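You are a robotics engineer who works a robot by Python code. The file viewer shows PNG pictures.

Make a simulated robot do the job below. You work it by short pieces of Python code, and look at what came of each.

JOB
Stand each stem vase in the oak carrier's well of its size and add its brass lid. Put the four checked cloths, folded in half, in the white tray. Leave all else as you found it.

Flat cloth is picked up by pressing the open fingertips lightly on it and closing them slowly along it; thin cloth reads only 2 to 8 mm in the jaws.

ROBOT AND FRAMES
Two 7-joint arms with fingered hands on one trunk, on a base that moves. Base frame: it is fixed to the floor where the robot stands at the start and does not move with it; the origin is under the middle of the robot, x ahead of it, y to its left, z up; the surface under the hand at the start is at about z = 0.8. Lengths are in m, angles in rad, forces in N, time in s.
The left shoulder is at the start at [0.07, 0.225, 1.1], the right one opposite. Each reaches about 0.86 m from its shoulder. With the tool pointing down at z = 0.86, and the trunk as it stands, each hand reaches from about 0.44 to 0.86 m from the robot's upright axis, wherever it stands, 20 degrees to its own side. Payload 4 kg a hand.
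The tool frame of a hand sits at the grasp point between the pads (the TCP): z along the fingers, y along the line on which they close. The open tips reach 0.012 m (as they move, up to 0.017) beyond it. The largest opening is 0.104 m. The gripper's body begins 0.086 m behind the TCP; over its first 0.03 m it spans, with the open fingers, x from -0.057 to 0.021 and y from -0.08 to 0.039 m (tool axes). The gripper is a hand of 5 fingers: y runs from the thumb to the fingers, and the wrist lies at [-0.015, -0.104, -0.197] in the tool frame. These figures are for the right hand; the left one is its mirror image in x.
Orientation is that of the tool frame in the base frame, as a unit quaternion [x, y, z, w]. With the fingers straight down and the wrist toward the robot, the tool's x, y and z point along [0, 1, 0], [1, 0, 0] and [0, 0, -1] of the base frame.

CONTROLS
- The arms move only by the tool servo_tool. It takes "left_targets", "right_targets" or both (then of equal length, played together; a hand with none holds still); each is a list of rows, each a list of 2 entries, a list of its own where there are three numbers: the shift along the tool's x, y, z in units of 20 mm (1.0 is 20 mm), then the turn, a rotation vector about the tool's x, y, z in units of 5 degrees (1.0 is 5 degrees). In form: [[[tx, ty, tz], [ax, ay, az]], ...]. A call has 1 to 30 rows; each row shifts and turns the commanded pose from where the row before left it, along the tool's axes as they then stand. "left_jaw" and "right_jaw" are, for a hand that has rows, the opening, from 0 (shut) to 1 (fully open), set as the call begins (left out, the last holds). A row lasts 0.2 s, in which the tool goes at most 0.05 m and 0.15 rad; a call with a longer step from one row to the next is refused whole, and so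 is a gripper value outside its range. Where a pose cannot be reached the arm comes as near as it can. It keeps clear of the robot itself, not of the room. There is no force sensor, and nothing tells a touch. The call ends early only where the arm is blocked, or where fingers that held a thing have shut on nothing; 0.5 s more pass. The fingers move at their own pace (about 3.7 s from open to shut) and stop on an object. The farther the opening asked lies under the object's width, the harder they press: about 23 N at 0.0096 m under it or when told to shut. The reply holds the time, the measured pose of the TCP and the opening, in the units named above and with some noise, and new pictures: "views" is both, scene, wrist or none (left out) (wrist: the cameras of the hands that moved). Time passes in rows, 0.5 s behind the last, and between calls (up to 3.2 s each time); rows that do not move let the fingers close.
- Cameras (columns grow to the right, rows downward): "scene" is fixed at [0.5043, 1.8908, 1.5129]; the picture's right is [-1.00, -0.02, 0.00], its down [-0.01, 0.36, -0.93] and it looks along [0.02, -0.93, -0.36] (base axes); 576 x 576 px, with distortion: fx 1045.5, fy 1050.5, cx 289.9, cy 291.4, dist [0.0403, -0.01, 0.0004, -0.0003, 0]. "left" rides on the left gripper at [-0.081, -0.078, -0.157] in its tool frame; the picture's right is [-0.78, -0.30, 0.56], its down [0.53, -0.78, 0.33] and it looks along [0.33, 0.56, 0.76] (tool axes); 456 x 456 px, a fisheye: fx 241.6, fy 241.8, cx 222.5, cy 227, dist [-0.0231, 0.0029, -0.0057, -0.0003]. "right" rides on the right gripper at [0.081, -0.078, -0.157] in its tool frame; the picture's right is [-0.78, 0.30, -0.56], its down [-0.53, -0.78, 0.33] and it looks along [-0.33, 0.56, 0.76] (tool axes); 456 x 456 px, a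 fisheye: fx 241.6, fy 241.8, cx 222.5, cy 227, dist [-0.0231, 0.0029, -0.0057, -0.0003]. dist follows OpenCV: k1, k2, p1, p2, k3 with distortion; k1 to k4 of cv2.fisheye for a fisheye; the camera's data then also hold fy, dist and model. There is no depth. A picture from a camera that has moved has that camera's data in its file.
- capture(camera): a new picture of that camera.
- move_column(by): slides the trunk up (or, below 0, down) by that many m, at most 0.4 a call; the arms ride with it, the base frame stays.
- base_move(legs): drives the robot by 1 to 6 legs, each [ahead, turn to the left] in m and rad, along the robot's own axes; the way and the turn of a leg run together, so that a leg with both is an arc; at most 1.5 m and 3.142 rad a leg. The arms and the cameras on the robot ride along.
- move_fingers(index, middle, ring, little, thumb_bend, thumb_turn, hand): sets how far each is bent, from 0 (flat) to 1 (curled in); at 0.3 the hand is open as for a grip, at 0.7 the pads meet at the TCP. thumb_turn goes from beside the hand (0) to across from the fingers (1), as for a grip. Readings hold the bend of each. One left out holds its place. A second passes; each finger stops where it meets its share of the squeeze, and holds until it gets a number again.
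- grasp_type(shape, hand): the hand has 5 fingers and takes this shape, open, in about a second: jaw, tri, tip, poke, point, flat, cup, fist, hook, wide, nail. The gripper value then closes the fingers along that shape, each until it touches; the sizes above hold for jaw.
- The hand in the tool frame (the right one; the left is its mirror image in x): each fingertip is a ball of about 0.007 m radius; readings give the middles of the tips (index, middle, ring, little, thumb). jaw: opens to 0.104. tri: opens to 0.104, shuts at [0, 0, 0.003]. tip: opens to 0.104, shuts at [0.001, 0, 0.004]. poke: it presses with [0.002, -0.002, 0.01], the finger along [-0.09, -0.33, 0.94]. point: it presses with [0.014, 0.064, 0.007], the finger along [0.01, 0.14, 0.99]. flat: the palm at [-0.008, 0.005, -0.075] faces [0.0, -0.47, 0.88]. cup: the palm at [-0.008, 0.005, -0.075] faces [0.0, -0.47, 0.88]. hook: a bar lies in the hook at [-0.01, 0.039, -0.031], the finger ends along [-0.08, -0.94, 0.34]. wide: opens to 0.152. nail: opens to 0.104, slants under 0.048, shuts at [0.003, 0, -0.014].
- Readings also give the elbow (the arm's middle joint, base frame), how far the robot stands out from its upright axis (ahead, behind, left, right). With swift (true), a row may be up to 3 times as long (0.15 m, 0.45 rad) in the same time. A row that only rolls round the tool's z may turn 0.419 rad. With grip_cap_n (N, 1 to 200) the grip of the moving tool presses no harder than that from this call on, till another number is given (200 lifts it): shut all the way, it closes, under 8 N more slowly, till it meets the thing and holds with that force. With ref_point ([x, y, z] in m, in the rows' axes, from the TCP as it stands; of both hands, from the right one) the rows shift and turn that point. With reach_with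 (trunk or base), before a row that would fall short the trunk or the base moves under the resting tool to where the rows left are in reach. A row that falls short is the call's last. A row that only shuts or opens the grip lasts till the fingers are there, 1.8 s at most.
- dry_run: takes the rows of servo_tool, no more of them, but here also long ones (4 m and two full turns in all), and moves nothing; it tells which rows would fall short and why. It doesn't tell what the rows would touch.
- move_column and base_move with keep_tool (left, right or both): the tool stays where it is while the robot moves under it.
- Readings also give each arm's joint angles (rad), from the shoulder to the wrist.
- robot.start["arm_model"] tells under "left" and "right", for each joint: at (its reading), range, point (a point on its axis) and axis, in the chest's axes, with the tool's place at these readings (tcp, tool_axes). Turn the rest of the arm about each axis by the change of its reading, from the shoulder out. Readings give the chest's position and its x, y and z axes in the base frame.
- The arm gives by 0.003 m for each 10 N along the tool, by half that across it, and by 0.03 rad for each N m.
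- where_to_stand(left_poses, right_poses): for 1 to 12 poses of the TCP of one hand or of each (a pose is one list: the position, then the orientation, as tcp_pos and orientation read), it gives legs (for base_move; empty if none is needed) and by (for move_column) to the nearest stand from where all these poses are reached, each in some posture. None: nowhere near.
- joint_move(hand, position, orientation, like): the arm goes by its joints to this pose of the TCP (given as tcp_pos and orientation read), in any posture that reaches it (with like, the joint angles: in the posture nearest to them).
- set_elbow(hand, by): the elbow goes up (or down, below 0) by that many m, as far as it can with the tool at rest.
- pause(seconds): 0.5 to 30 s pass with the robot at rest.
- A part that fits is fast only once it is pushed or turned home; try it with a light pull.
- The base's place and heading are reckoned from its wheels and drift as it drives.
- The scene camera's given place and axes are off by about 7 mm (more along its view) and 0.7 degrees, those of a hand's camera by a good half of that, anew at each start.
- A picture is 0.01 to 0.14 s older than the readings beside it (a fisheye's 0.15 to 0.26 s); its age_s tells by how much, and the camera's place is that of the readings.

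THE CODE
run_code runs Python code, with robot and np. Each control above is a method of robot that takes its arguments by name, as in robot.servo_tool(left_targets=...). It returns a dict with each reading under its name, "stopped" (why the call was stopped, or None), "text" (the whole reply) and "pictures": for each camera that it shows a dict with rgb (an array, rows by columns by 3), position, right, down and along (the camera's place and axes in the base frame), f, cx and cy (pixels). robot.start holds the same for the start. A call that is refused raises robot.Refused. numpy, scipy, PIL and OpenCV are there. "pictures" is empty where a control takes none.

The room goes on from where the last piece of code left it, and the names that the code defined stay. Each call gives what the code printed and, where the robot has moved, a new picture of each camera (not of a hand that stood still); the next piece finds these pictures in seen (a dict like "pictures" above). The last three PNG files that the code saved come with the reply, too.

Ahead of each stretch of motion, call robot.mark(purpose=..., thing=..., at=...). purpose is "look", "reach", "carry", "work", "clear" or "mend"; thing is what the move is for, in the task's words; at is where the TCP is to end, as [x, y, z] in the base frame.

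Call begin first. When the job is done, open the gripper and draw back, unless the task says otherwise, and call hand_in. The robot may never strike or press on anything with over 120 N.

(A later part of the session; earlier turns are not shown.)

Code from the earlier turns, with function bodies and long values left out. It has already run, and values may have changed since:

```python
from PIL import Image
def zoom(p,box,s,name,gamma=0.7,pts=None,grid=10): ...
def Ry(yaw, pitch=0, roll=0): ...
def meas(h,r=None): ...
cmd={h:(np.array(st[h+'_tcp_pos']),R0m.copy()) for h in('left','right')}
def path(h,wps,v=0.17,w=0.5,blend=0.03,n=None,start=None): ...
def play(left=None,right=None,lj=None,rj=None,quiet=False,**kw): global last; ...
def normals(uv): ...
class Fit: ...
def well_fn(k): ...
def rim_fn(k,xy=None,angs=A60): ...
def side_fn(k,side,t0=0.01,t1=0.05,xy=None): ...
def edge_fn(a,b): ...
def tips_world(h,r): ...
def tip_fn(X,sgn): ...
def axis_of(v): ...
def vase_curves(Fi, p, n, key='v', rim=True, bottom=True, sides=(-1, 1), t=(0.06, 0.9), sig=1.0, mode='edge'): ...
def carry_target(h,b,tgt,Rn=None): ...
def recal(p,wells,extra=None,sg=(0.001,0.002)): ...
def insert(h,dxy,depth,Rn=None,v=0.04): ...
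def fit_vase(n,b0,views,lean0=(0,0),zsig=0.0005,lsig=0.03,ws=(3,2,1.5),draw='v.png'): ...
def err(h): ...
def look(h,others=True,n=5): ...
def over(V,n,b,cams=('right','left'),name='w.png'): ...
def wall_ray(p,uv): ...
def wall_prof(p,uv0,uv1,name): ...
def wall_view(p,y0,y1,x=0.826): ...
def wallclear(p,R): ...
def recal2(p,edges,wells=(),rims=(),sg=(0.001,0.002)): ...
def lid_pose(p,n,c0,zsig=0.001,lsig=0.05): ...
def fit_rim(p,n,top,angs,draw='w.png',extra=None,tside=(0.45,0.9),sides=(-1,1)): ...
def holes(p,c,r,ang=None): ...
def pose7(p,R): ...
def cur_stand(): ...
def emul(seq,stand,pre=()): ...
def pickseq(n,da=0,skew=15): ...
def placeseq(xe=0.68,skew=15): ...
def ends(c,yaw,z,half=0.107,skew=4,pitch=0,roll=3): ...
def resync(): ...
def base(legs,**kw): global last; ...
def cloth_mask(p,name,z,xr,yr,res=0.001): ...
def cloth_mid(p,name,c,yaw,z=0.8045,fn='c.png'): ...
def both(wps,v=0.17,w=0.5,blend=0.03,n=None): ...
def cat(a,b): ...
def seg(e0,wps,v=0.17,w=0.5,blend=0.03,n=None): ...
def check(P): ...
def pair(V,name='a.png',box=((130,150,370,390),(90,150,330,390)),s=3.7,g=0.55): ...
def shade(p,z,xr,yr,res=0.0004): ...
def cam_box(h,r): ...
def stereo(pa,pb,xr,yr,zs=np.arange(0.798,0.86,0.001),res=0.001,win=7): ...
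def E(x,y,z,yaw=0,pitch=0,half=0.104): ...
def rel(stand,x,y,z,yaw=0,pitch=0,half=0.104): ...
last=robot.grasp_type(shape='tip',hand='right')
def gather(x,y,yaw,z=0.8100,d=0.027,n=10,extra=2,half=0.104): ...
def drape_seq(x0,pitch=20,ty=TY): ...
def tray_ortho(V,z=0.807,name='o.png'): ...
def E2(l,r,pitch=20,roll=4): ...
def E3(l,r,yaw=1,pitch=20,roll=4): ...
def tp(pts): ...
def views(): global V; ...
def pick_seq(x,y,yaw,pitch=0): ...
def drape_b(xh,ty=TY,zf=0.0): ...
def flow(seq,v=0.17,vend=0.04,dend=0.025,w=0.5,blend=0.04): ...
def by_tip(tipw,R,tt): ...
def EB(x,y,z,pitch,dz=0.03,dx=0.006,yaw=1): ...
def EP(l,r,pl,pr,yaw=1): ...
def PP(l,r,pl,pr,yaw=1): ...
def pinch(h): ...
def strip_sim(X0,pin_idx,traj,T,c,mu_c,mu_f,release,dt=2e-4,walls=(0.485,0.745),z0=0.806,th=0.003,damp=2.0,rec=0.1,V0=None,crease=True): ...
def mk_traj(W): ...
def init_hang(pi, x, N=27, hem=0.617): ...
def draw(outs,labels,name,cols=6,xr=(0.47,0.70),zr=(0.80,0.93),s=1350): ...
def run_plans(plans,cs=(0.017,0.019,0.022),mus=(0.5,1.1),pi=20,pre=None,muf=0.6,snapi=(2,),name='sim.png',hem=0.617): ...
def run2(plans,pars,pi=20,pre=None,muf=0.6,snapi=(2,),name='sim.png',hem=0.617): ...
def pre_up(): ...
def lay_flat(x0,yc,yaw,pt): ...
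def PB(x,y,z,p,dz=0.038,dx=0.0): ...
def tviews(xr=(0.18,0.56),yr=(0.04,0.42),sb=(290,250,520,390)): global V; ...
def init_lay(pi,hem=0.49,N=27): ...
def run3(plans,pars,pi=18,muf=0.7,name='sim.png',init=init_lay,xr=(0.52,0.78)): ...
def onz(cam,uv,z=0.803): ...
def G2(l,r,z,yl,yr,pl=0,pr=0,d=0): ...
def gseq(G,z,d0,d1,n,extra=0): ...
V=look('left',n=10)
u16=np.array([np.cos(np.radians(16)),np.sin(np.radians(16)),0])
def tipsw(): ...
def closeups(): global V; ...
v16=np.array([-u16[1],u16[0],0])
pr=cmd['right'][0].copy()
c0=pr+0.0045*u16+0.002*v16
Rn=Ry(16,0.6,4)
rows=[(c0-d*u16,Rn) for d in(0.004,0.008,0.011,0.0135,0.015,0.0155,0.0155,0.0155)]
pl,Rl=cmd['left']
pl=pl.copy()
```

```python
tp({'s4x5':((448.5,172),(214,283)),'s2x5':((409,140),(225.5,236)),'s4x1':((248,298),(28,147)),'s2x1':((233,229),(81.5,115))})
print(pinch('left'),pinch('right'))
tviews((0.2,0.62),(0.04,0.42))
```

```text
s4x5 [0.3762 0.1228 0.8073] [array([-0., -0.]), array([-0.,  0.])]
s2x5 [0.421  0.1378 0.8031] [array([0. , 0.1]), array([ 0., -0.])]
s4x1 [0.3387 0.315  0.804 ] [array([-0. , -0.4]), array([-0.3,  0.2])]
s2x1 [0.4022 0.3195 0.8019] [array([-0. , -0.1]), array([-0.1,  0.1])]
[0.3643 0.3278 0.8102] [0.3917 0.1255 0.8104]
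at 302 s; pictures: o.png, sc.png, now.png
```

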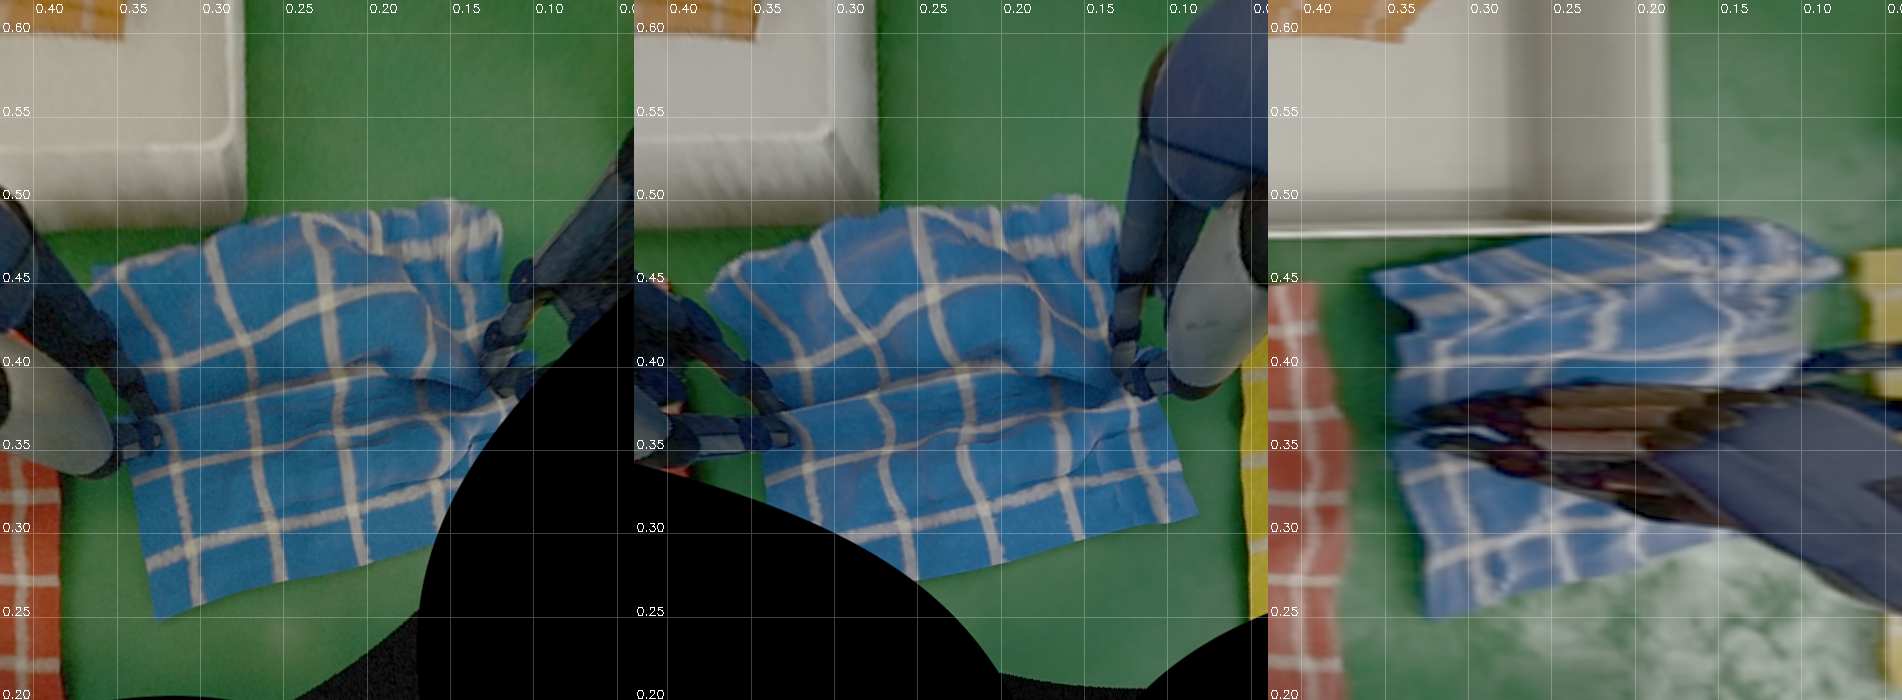

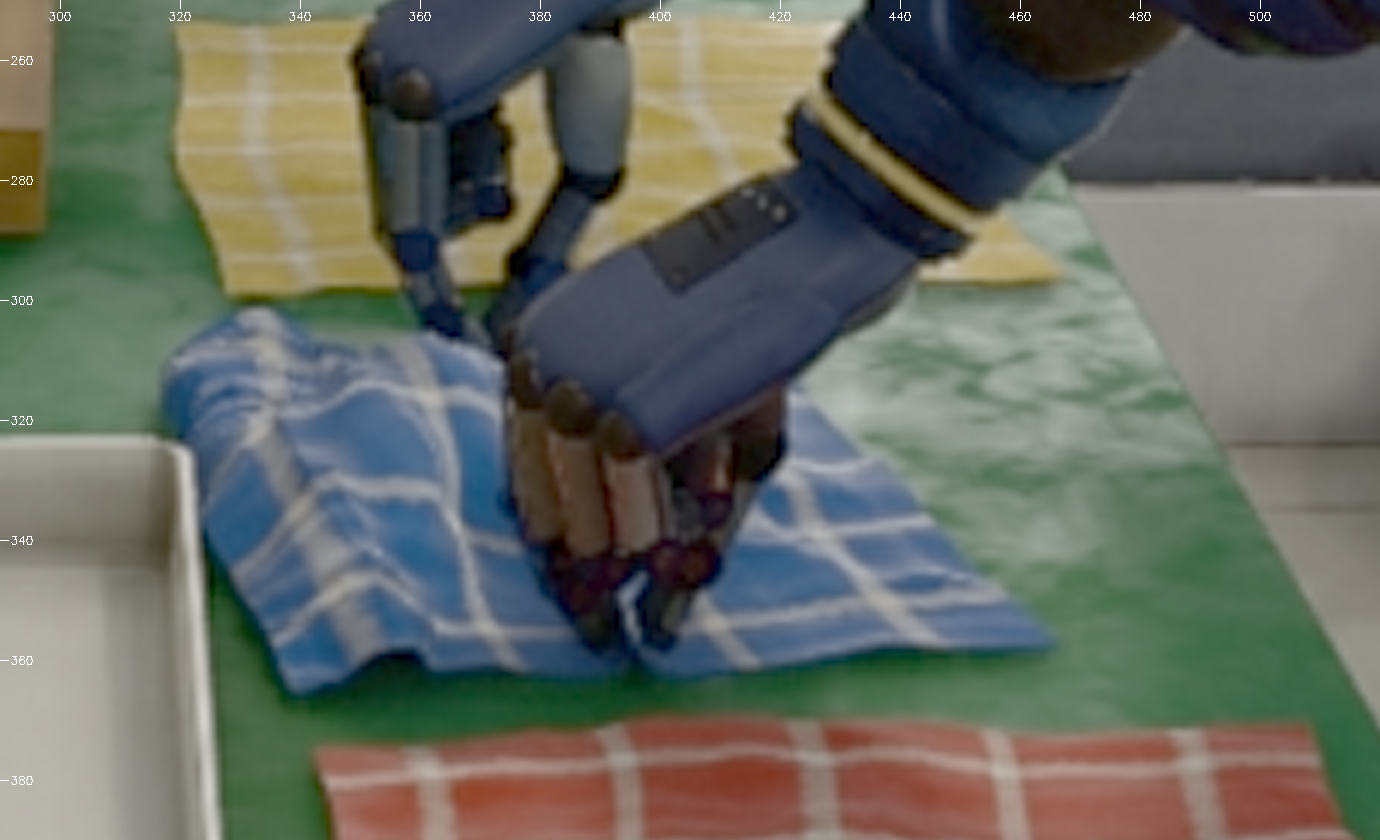

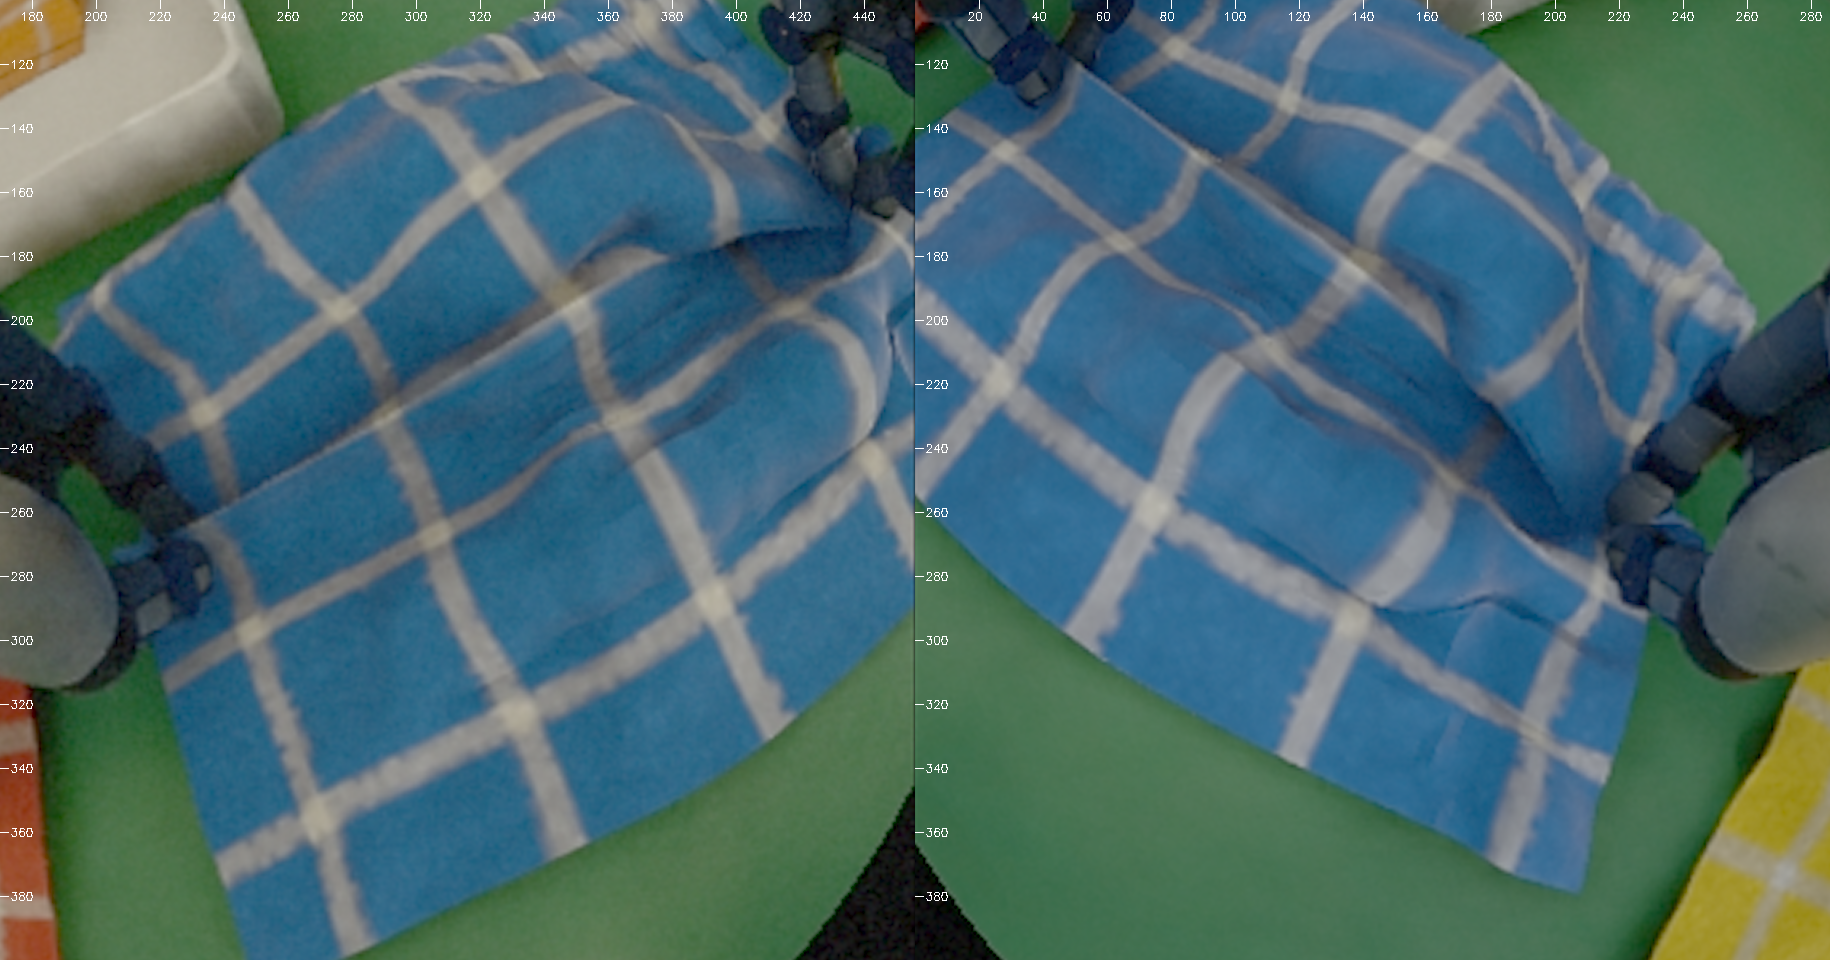

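```python
def M2(x,y,z,yaw,pitch,half=0.102,dz=0):
    a=np.radians(yaw);v=np.array([-np.sin(a),np.cos(a),0]);c=np.array([x,y,z])
    return PP(c+half*v,c-half*v+[0,0,dz],pitch,pitch,yaw)
robot.mark(purpose='carry',thing='blue checked cloth',at=[0.62,0.447,0.835])
seq=[M2(0.379,0.2267,0.86,7.7,0),M2(0.39,0.232,0.93,7,2),M2(0.42,0.27,0.985,5,5)]
full=seq+[M2(0.50,0.447,0.985,1,8),M2(0.52,0.447,0.925,1,8),M2(0.58,0.447,0.87,1,10),M2(0.62,0.447,0.825,1,10)]
print(emul(full,cur_stand()))
P=flow(seq,v=0.12,vend=0.05);print(len(P['left']))
if check(P): play(**P)
V=look('left',n=5)
pair(V,'now.png',((170,100,456,400),(0,100,286,400)),3.2,0.45);zoom(V['scene'],(270,150,470,370),5,'sc.png',0.5,grid=20);
```

```text
OK
10
t 303.2 stopped stopped in row 6 (right hand): the held thing left the tool; the commanded pose is now the measured one chest [0.0546, 0.0227, 1.103]
left tcp [0.3755 0.3371 0.9176] err mm [-35.1 -36.1 -68.5] rot err deg [-0.19  3.29  2.12] gap 0.0087 bend [0.71, 1.0, 1.0, 1.0, 0.68, 1.0]
   tips [[-0.0025, 0.0072, 0.0021], [0.0081, -0.0017, -0.058], [0.0258, -0.0048, -0.0658], [0.0368, -0.0051, -0.0703], [-0.0003, -0.0074, 0.0006]] elbow [0.059, 0.577, 1.175]
right tcp [0.4014 0.1307 0.9161] err mm [-26.  -37.9 -70.7] rot err deg [-0.57  3.58  2.25] gap 0.0 bend [0.69, 0.95, 0.98, 0.98, 0.7, 1.0]
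   tips [[0.0019, 0.0049, 0.0043], [-0.0075, -0.004, -0.0512], [-0.0255, -0.0066, -0.0587], [-0.0357, -0.0067, -0.0649], [-0.0033, -0.0049, 0.0024]] elbow [0.525, -0.104, 1.194]
clock: 303.2
left_tcp_pos: [0.3755, 0.3371, 0.9176]
left_orientation: [0.662, 0.749, -0.011, 0.035]
left_finger_gap: 0.0087
left_shape: tip
left_bend: [0.71, 1.0, 1.0, 1.0, 0.68, 1.0]
left_fingertips: [[-0.0025, 0.0072, 0.0021], [0.0081, -0.0017, -0.058], [0.0258, -0.0048, -0.0658], [0.0368, -0.0051, -0.0703], [-0.0003, -0.0074, 0.0006]]
left_joint angles: [2.04, 1.056, -2.056, 2.449, 1.023, -1.014, 1.302]
left_elbow: [0.059, 0.577, 1.175]
right_tcp_pos: [0.4014, 0.1307, 0.9161]
right_orientation: [0.66, 0.75, 0.031, -0.017]
right_finger_gap: 0.0
right_shape: tip
right_bend: [0.69, 0.95, 0.98, 0.98, 0.7, 1.0]
right_fingertips: [[0.0019, 0.0049, 0.0043], [-0.0075, -0.004, -0.0512], [-0.0255, -0.0066, -0.0587], [-0.0357, -0.0067, -0.0649], [-0.0033, -0.0049, 0.0024]]
right_joint angles: [1.871, 0.316, -1.772, 2.443, 1.185, -1.749, 2.428]
right_elbow: [0.525, -0.104, 1.194]
left joints allow a turn about the tool's z of: [4.014, -2.269]
right joints allow a turn about the tool's z of: [0.698, -0.175]
trunk travel left (down, up): [-0.598, 0.342]
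robot x, y, heading: [0.0552, 0.0217, 0.423]
stands out: [0.47, 0.27, 0.57, 0.38]
chest position: [0.0546, 0.0227, 1.103]
chest axes: [[0.9114, 0.4114, -0.0003], [-0.4114, 0.9114, -0.0001], [0.0002, 0.0002, 1.0]]
stopped in row 6 (right hand): the held thing left the tool; the commanded pose is now the measured one
at 304 s; pictures: scene, right, left, now.png, sc.png
```

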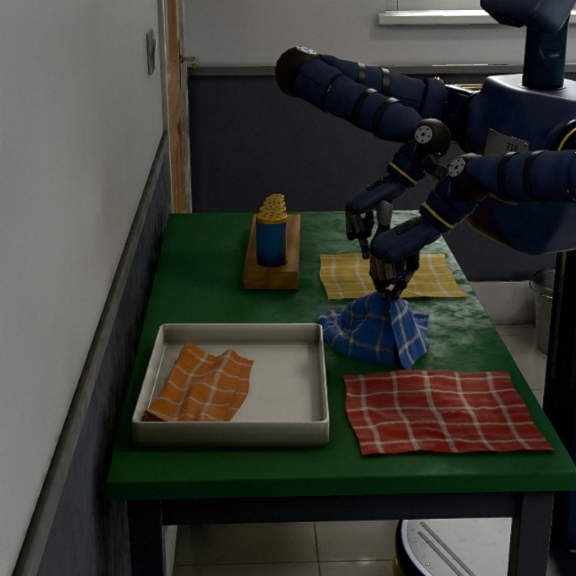

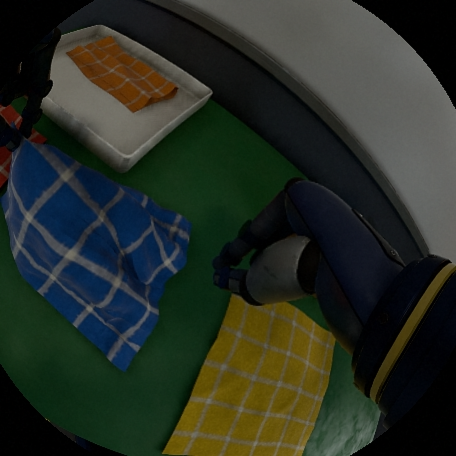

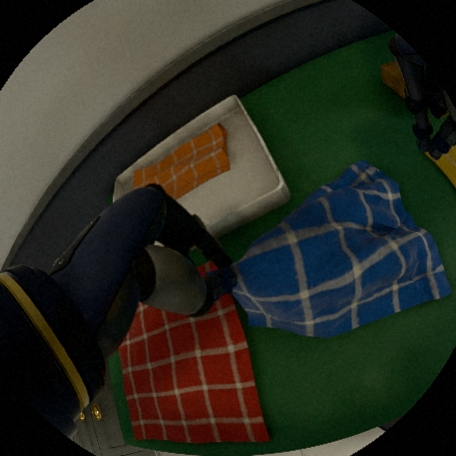

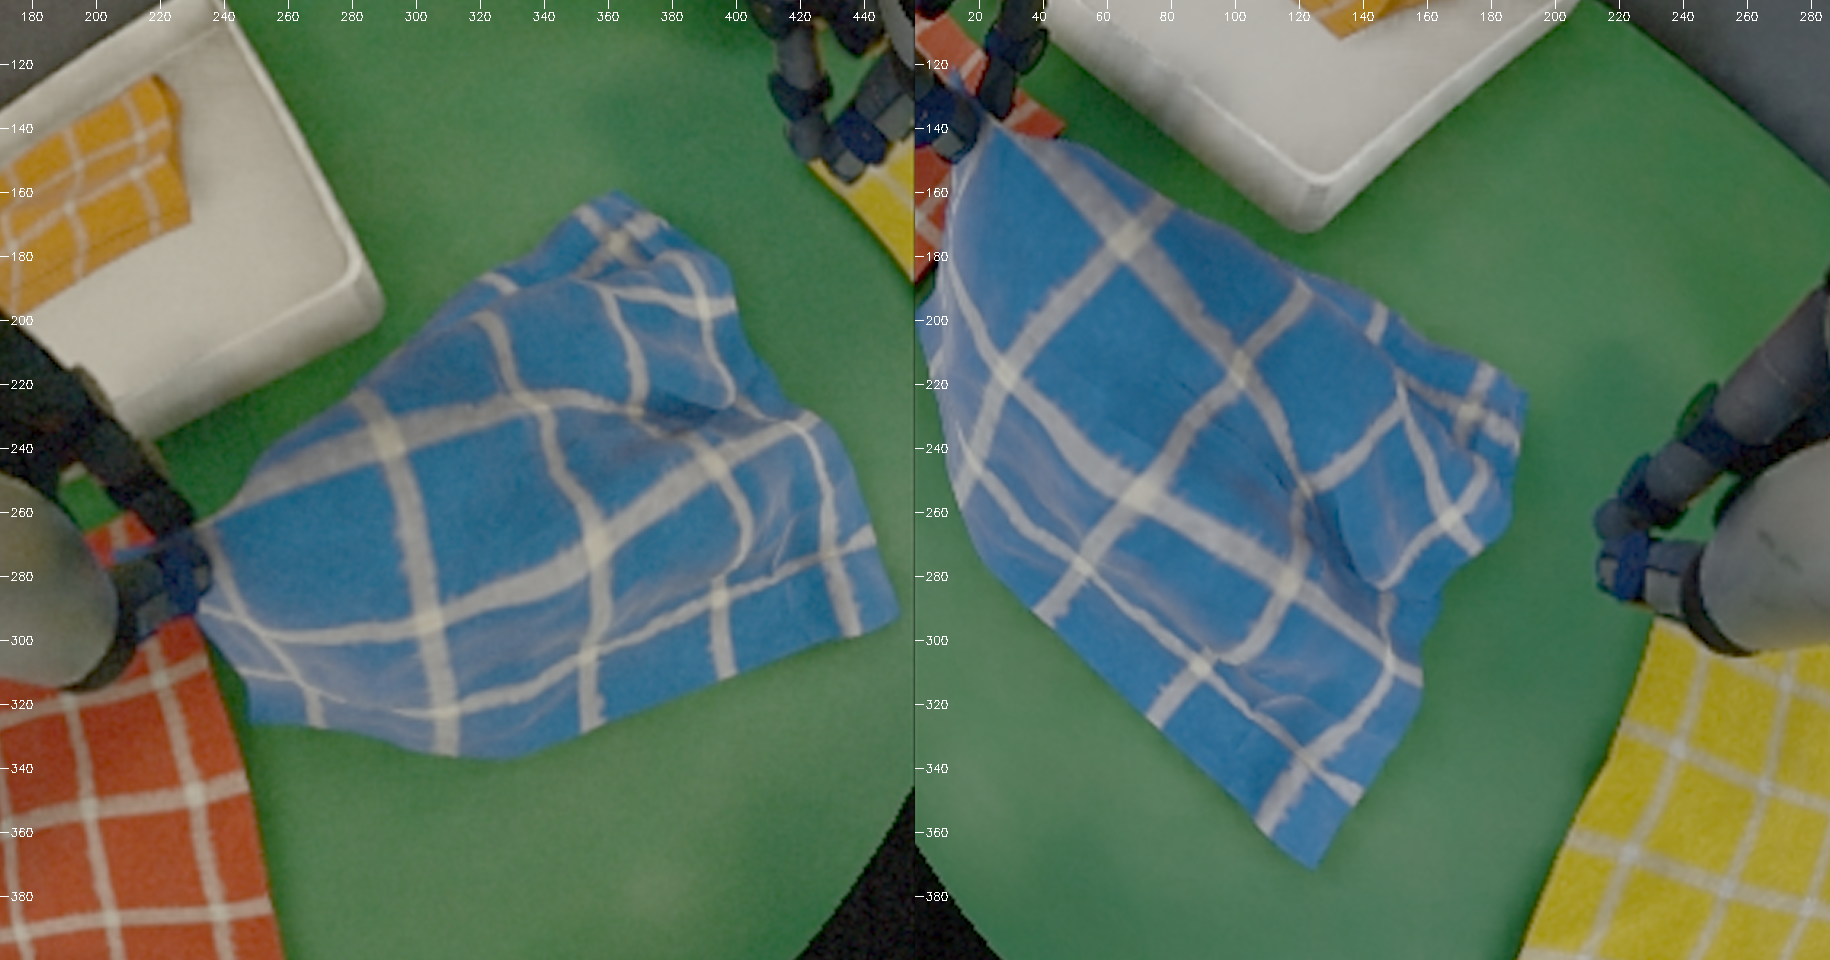

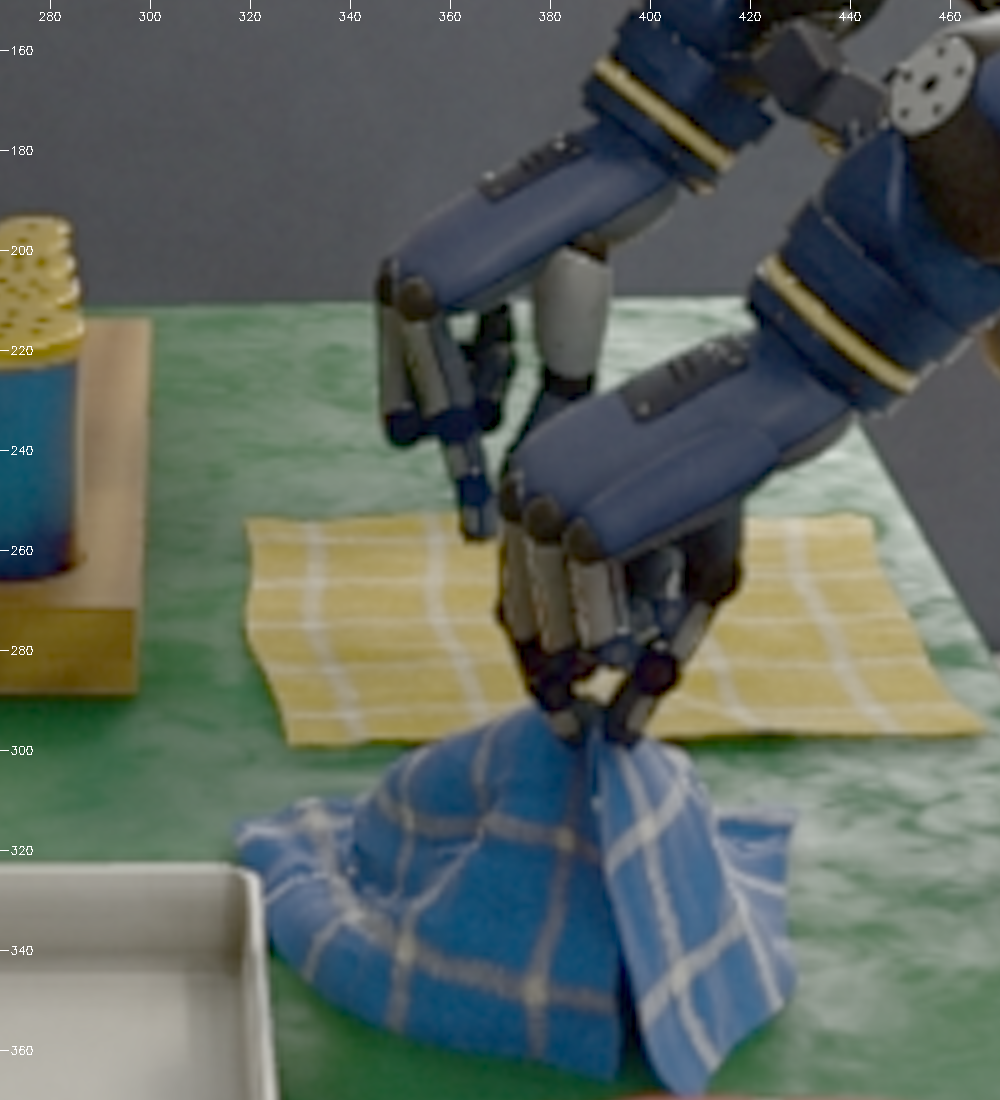

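```python
resync()
V=look('left',n=10)
Image.fromarray(np.hstack([zoom(V['left'],(320,150,456,320),6.5,None,0.42,grid=10),zoom(V['right'],(70,200,206,380),6.5,None,0.42,grid=10)[:1105]])).save('now.png')
tp({'s5x5':((430,273),(122,339)),'s4x5':((422,234),(148,306)),'s2x5':((390,194),(166,262)),'s1x5':((363,176),(173,229)),'s4x4':((392,243),(117,281)),'s5x4':((395,287),(89,309)),'s4x3':((356,271),(70,255)),'s3x3':((338,225),(102,215)),'s3x2':((290,238),(66,175)),'s3x4':((368,229),(121,253)),'s2x4':((359,190),(152,224)),'NR':((451,292),(125,371)),'FR':((362,160),(191,222)),'s4e':((423,229),(158,310)),'s2e':((399,194),(176,272))})
```

```text
s5x5 [0.3173 0.156  0.8136] [array([0.3, 0.6]), array([ 0.3, -0.7])]
s4x5 [0.3577 0.1534 0.8351] [array([-0.6, -1.3]), array([-0.7,  1.2])]
s2x5 [0.4148 0.1608 0.8287] [array([0.5, 0.9]), array([ 0.5, -0.9])]
s1x5 [0.4596 0.1743 0.8177] [array([0.1, 0.1]), array([ 0.1, -0.1])]
s4x4 [0.3597 0.1928 0.8472] [array([0.3, 0.5]), array([ 0.3, -0.5])]
s5x4 [0.3232 0.2011 0.8152] [array([0.1, 0.2]), array([ 0.1, -0.2])]
s4x3 [0.3468 0.2391 0.8664] [array([0.1, 0.3]), array([ 0.1, -0.3])]
s3x3 [0.3912 0.2381 0.8745] [array([-0.3, -0.6]), array([-0.4,  0.5])]
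s3x2 [0.3876 0.2809 0.8984] [array([-0.1, -0.1]), array([-0.1,  0.1])]
s3x4 [0.3894 0.2061 0.8326] [array([0.1, 0.2]), array([ 0.1, -0.2])]
s2x4 [0.4277 0.1976 0.8509] [array([-0.5, -1. ]), array([-0.7,  0.9])]
NR [0.2861 0.134  0.8012] [array([-0.1, -0.1]), array([-0.1,  0.2])]
FR [0.4878 0.1597 0.811 ] [array([-0.3, -0.6]), array([-0.4,  0.5])]
s4e [0.3677 0.1366 0.8058] [array([-0.1, -0.2]), array([-0.1,  0.2])]
s2e [0.4206 0.1411 0.806 ] [array([0.1, 0.2]), array([ 0.1, -0.2])]
at 304 s; pictures: now.png
```

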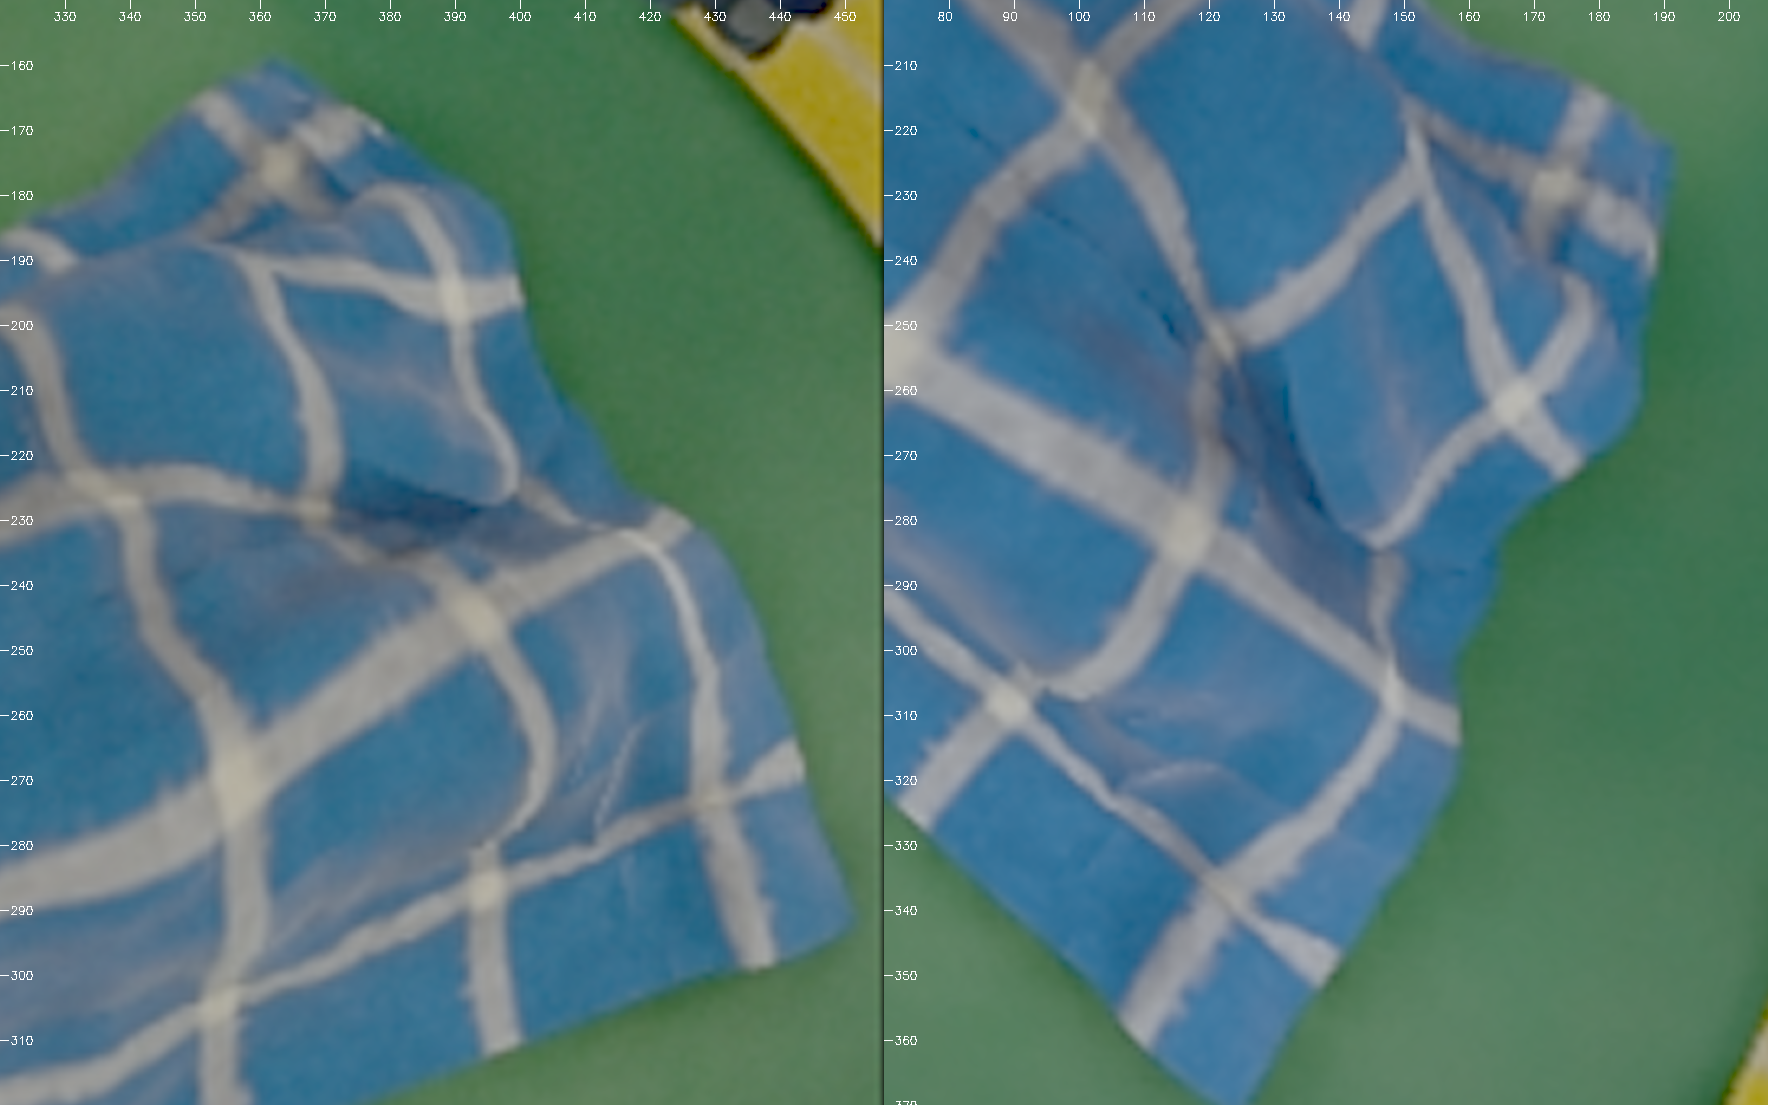

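```python
robot.mark(purpose='mend',thing='blue checked cloth',at=[0.394,0.152,0.86])
pl,Rl=cmd['left']
Lp=path('left',[(np.array([0.376,0.352,0.88]),None),(np.array([0.374,0.360,0.835]),Ry(6,0,-4))],n=9)
Rp=path('right',[(np.array([0.394,0.150,0.875]),Ry(8,0,4))],n=9)
P={'left':Lp,'right':Rp}
if check(P): play(**P,rj=0.42)
tviews((0.2,0.62),(0.04,0.42))
```

```text
t 306.3 stopped None chest [0.0545, 0.0226, 1.1023]
left tcp [0.3743 0.3598 0.8353] err mm [ 0.3 -0.2  0.3] rot err deg [ 0.19 -0.02  0.25] gap 0.0087 bend [0.71, 1.0, 1.0, 1.0, 0.68, 1.0]
   tips [[-0.0025, 0.0072, 0.0021], [0.0081, -0.0017, -0.058], [0.0258, -0.0048, -0.0658], [0.0368, -0.0051, -0.0703], [-0.0003, -0.0074, 0.0006]] elbow [0.061, 0.583, 1.137]
right tcp [0.3943 0.1499 0.8752] err mm [ 0.3 -0.1  0.2] rot err deg [-0.1   0.03  0.12] gap 0.0427 bend [0.53, 0.93, 0.95, 0.96, 0.54, 1.0]
   tips [[-0.0006, 0.0292, 0.0046], [-0.0077, -0.0038, -0.0463], [-0.0261, -0.0071, -0.0558], [-0.0358, -0.0082, -0.0632], [0.0005, -0.0295, 0.0025]] elbow [0.527, -0.078, 1.164]
at 306 s; pictures: scene, right, left, o.png, sc.png, now.png
```

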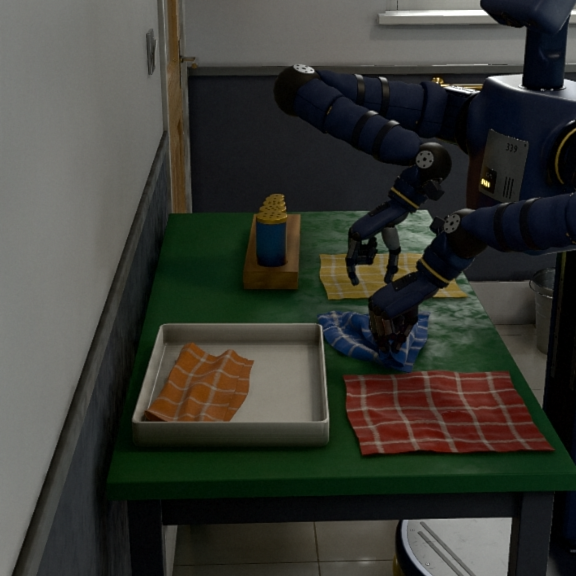

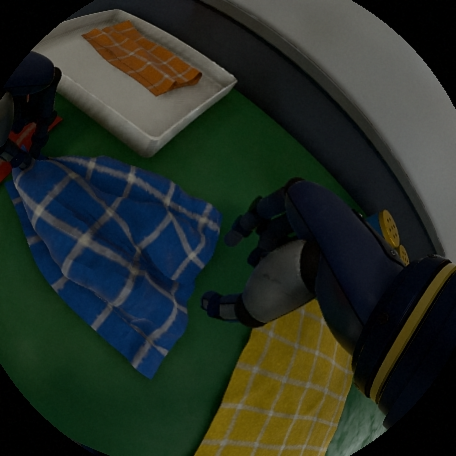

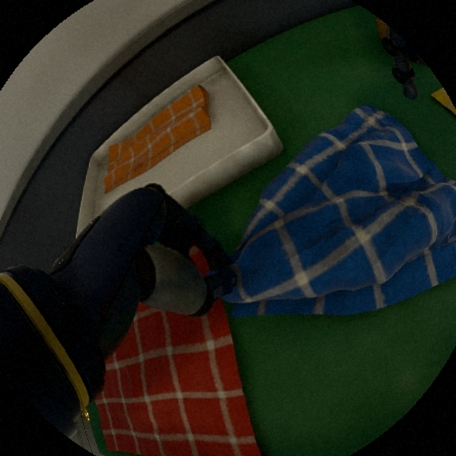

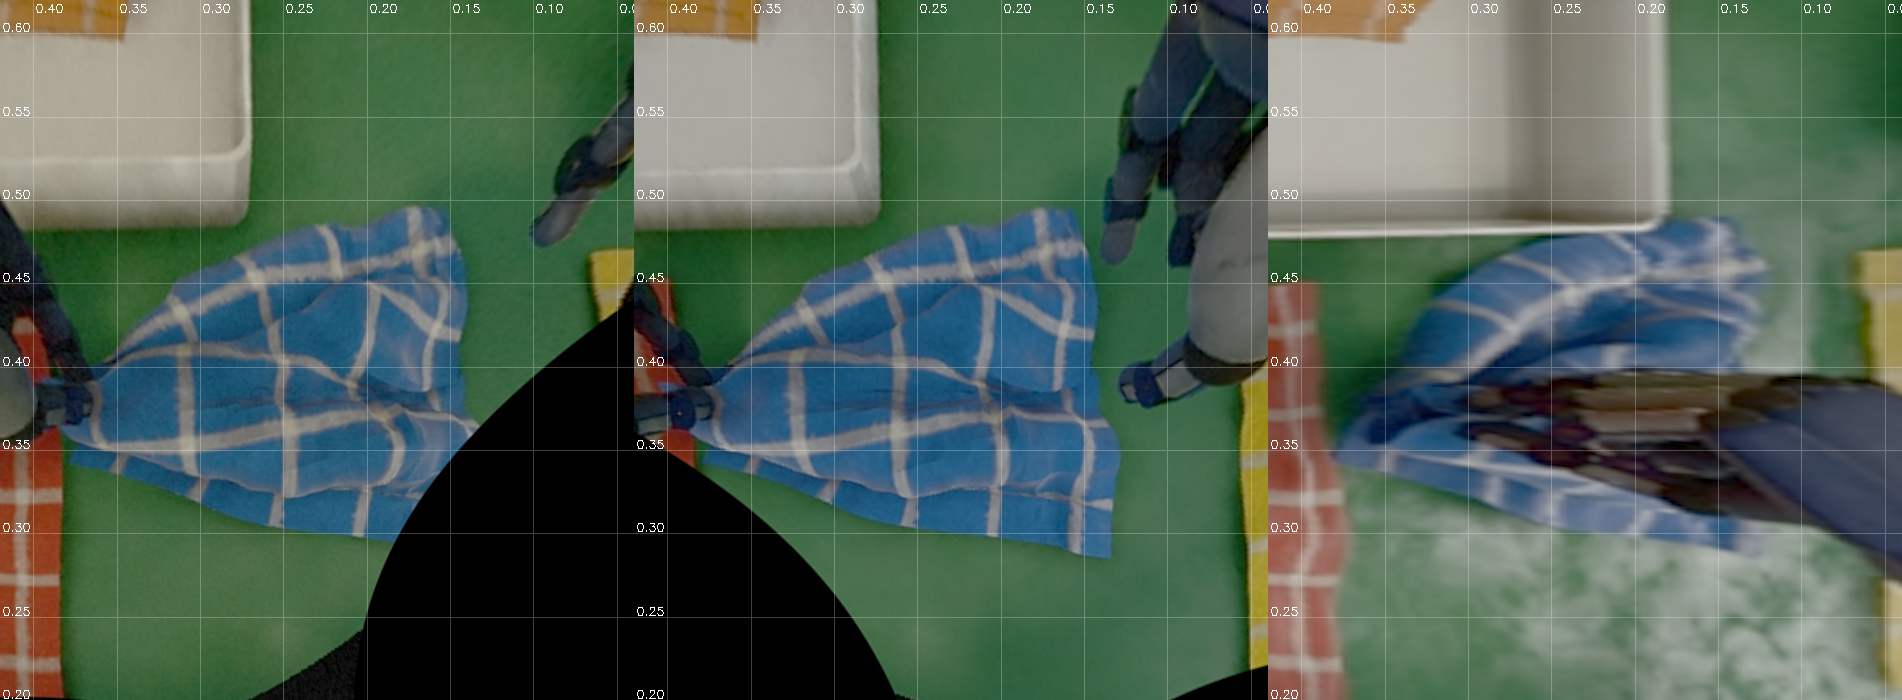

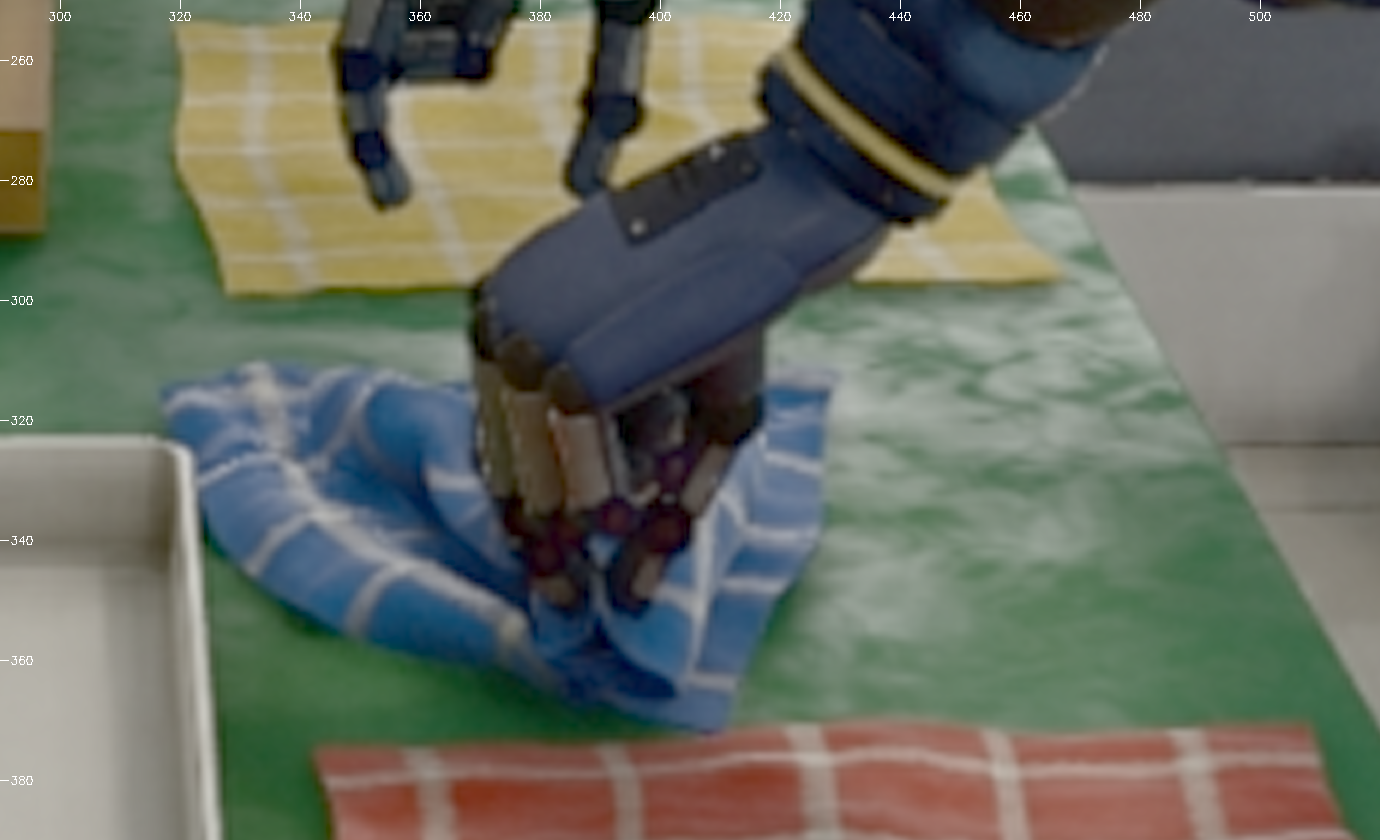

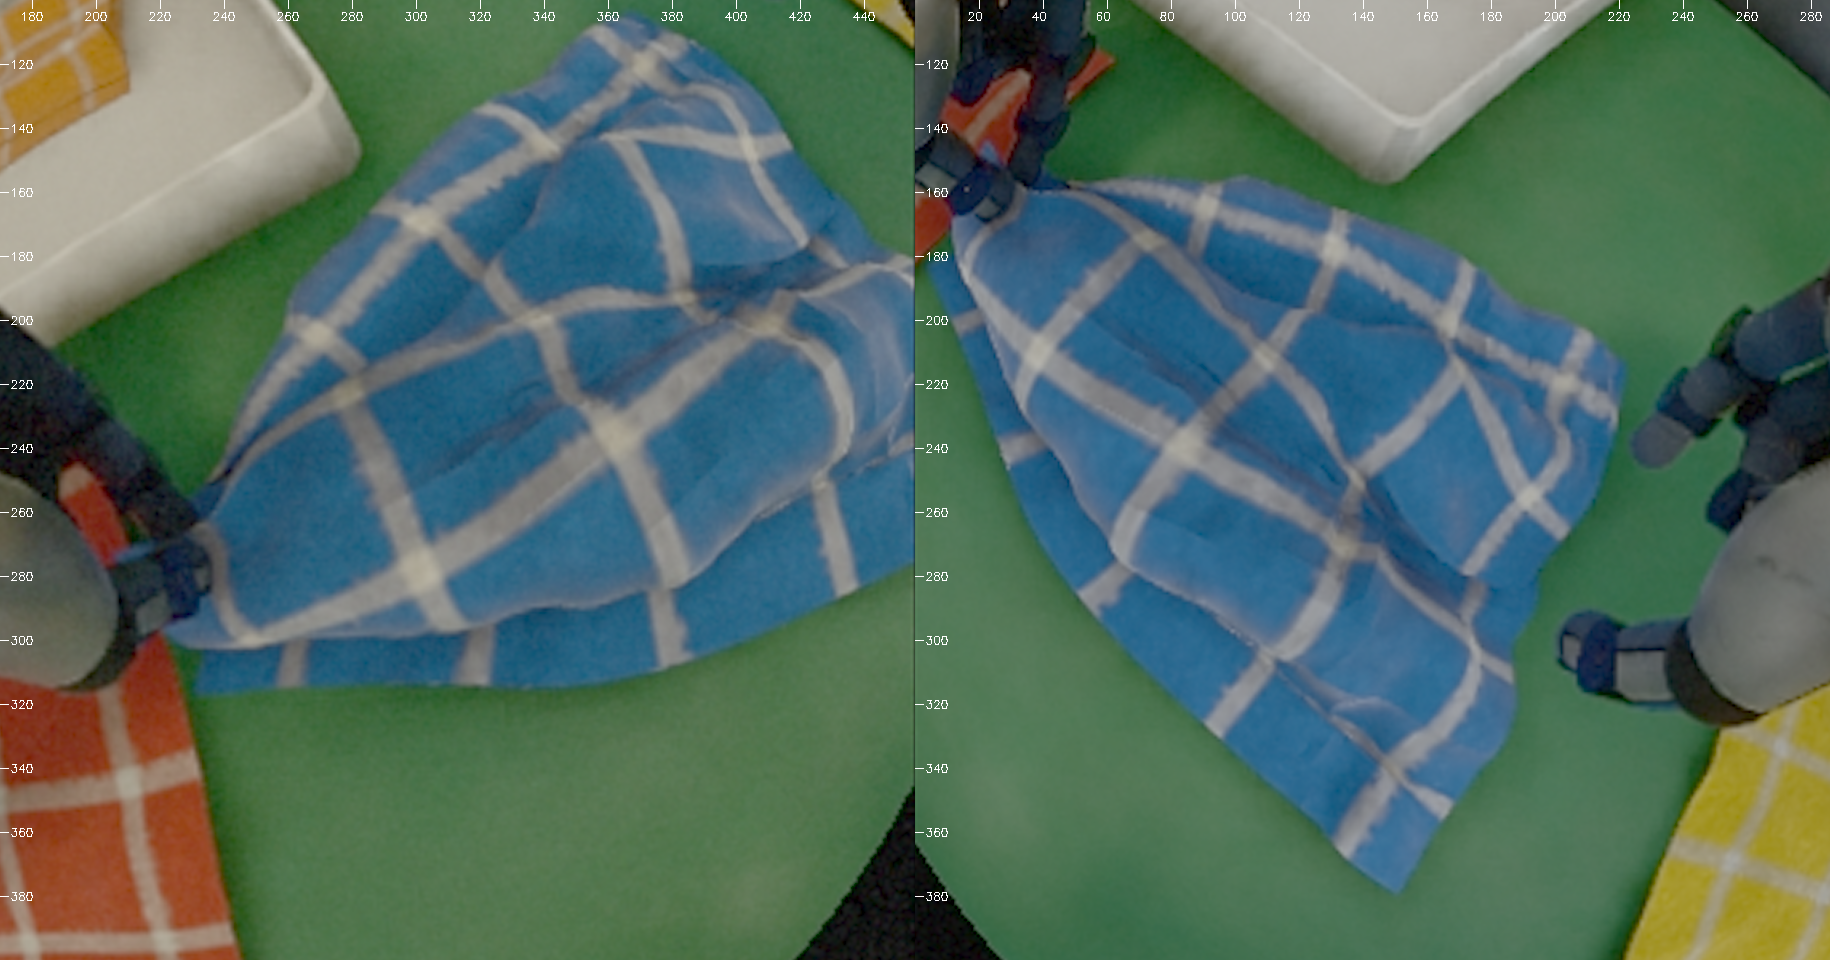

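```python
tp({'s1x5':((371,120),(203,220)),'s2x5':((403,146),(192,255)),'FR':((366,104),(221,213)),'s4x5':((446,183),(175,303))})
tt=np.array(last['right_fingertips'][4]);Rd=Ry(8,11,4)
a=np.array([0.462,0.173,0.8075]);b=np.array([0.522,0.177,0.8075])
robot.mark(purpose='mend',thing='blue checked cloth',at=[0.55,0.18,0.816])
app=path('right',[by_tip(a+[-0.004,0,0.05],Rd,tt),by_tip(a+[0,0,0.012],Rd,tt)],v=0.13,blend=0.025)+[by_tip(a+[0,0,dz],Rd,tt) for dz in(0.005,0.001,0)]
n=10;w=np.minimum(1,np.minimum(np.arange(n)+0.5,n-np.arange(n)-0.5)/2.2);u=np.cumsum(w)/w.sum()
drag=[by_tip(a+(b-a)*k,Rd,tt) for k in u]
Lp=[cmd['left']]*len(app)+path('left',[(np.array([0.386,0.356,0.835]),None)],n=n)
P={'left':Lp,'right':app+drag};print(len(Lp))
if check(P): play(**P)
tviews((0.2,0.62),(0.04,0.42));tipsw()
```

```text
s1x5 [0.46   0.175  0.8151] [array([-0., -0.]), array([-0.,  0.])]
s2x5 [0.4197 0.1633 0.8088] [array([-0., -0.]), array([-0.,  0.])]
FR [0.4892 0.1602 0.8091] [array([-0., -0.]), array([-0. ,  0.1])]
s4x5 [0.3627 0.1551 0.8185] [array([0.1, 0.1]), array([ 0. , -0.1])]
21
t 311.0 stopped None chest [0.0533, 0.0225, 1.1044]
left tcp [0.3849 0.356  0.836 ] err mm [-1.1  0.   1. ] rot err deg [ 0.19 -0.02  0.25] gap 0.0087 bend [0.71, 1.0, 1.0, 1.0, 0.68, 1.0]
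   tips [[-0.0025, 0.0072, 0.0021], [0.0081, -0.0017, -0.058], [0.0258, -0.0048, -0.0658], [0.0368, -0.0051, -0.0703], [-0.0003, -0.0074, 0.0006]] elbow [0.076, 0.581, 1.139]
right tcp [0.5481 0.1799 0.8186] err mm [-2.2 -0.4  3.1] rot err deg [-0.06  0.29  0.02] gap 0.0435 bend [0.53, 0.93, 0.95, 0.96, 0.53, 1.0]
   tips [[-0.0006, 0.0292, 0.0046], [-0.0077, -0.0038, -0.0463], [-0.0261, -0.0071, -0.0558], [-0.0358, -0.0082, -0.0632], [0.0008, -0.0312, 0.0029]] elbow [0.536, -0.109, 1.145]
left index [0.3923 0.3542 0.8341] thumb [0.3776 0.3549 0.8354]
right index [0.5774 0.1837 0.8195] thumb [0.5181 0.1767 0.81  ]
at 311 s; pictures: scene, right, left, o.png, sc.png, now.png
```

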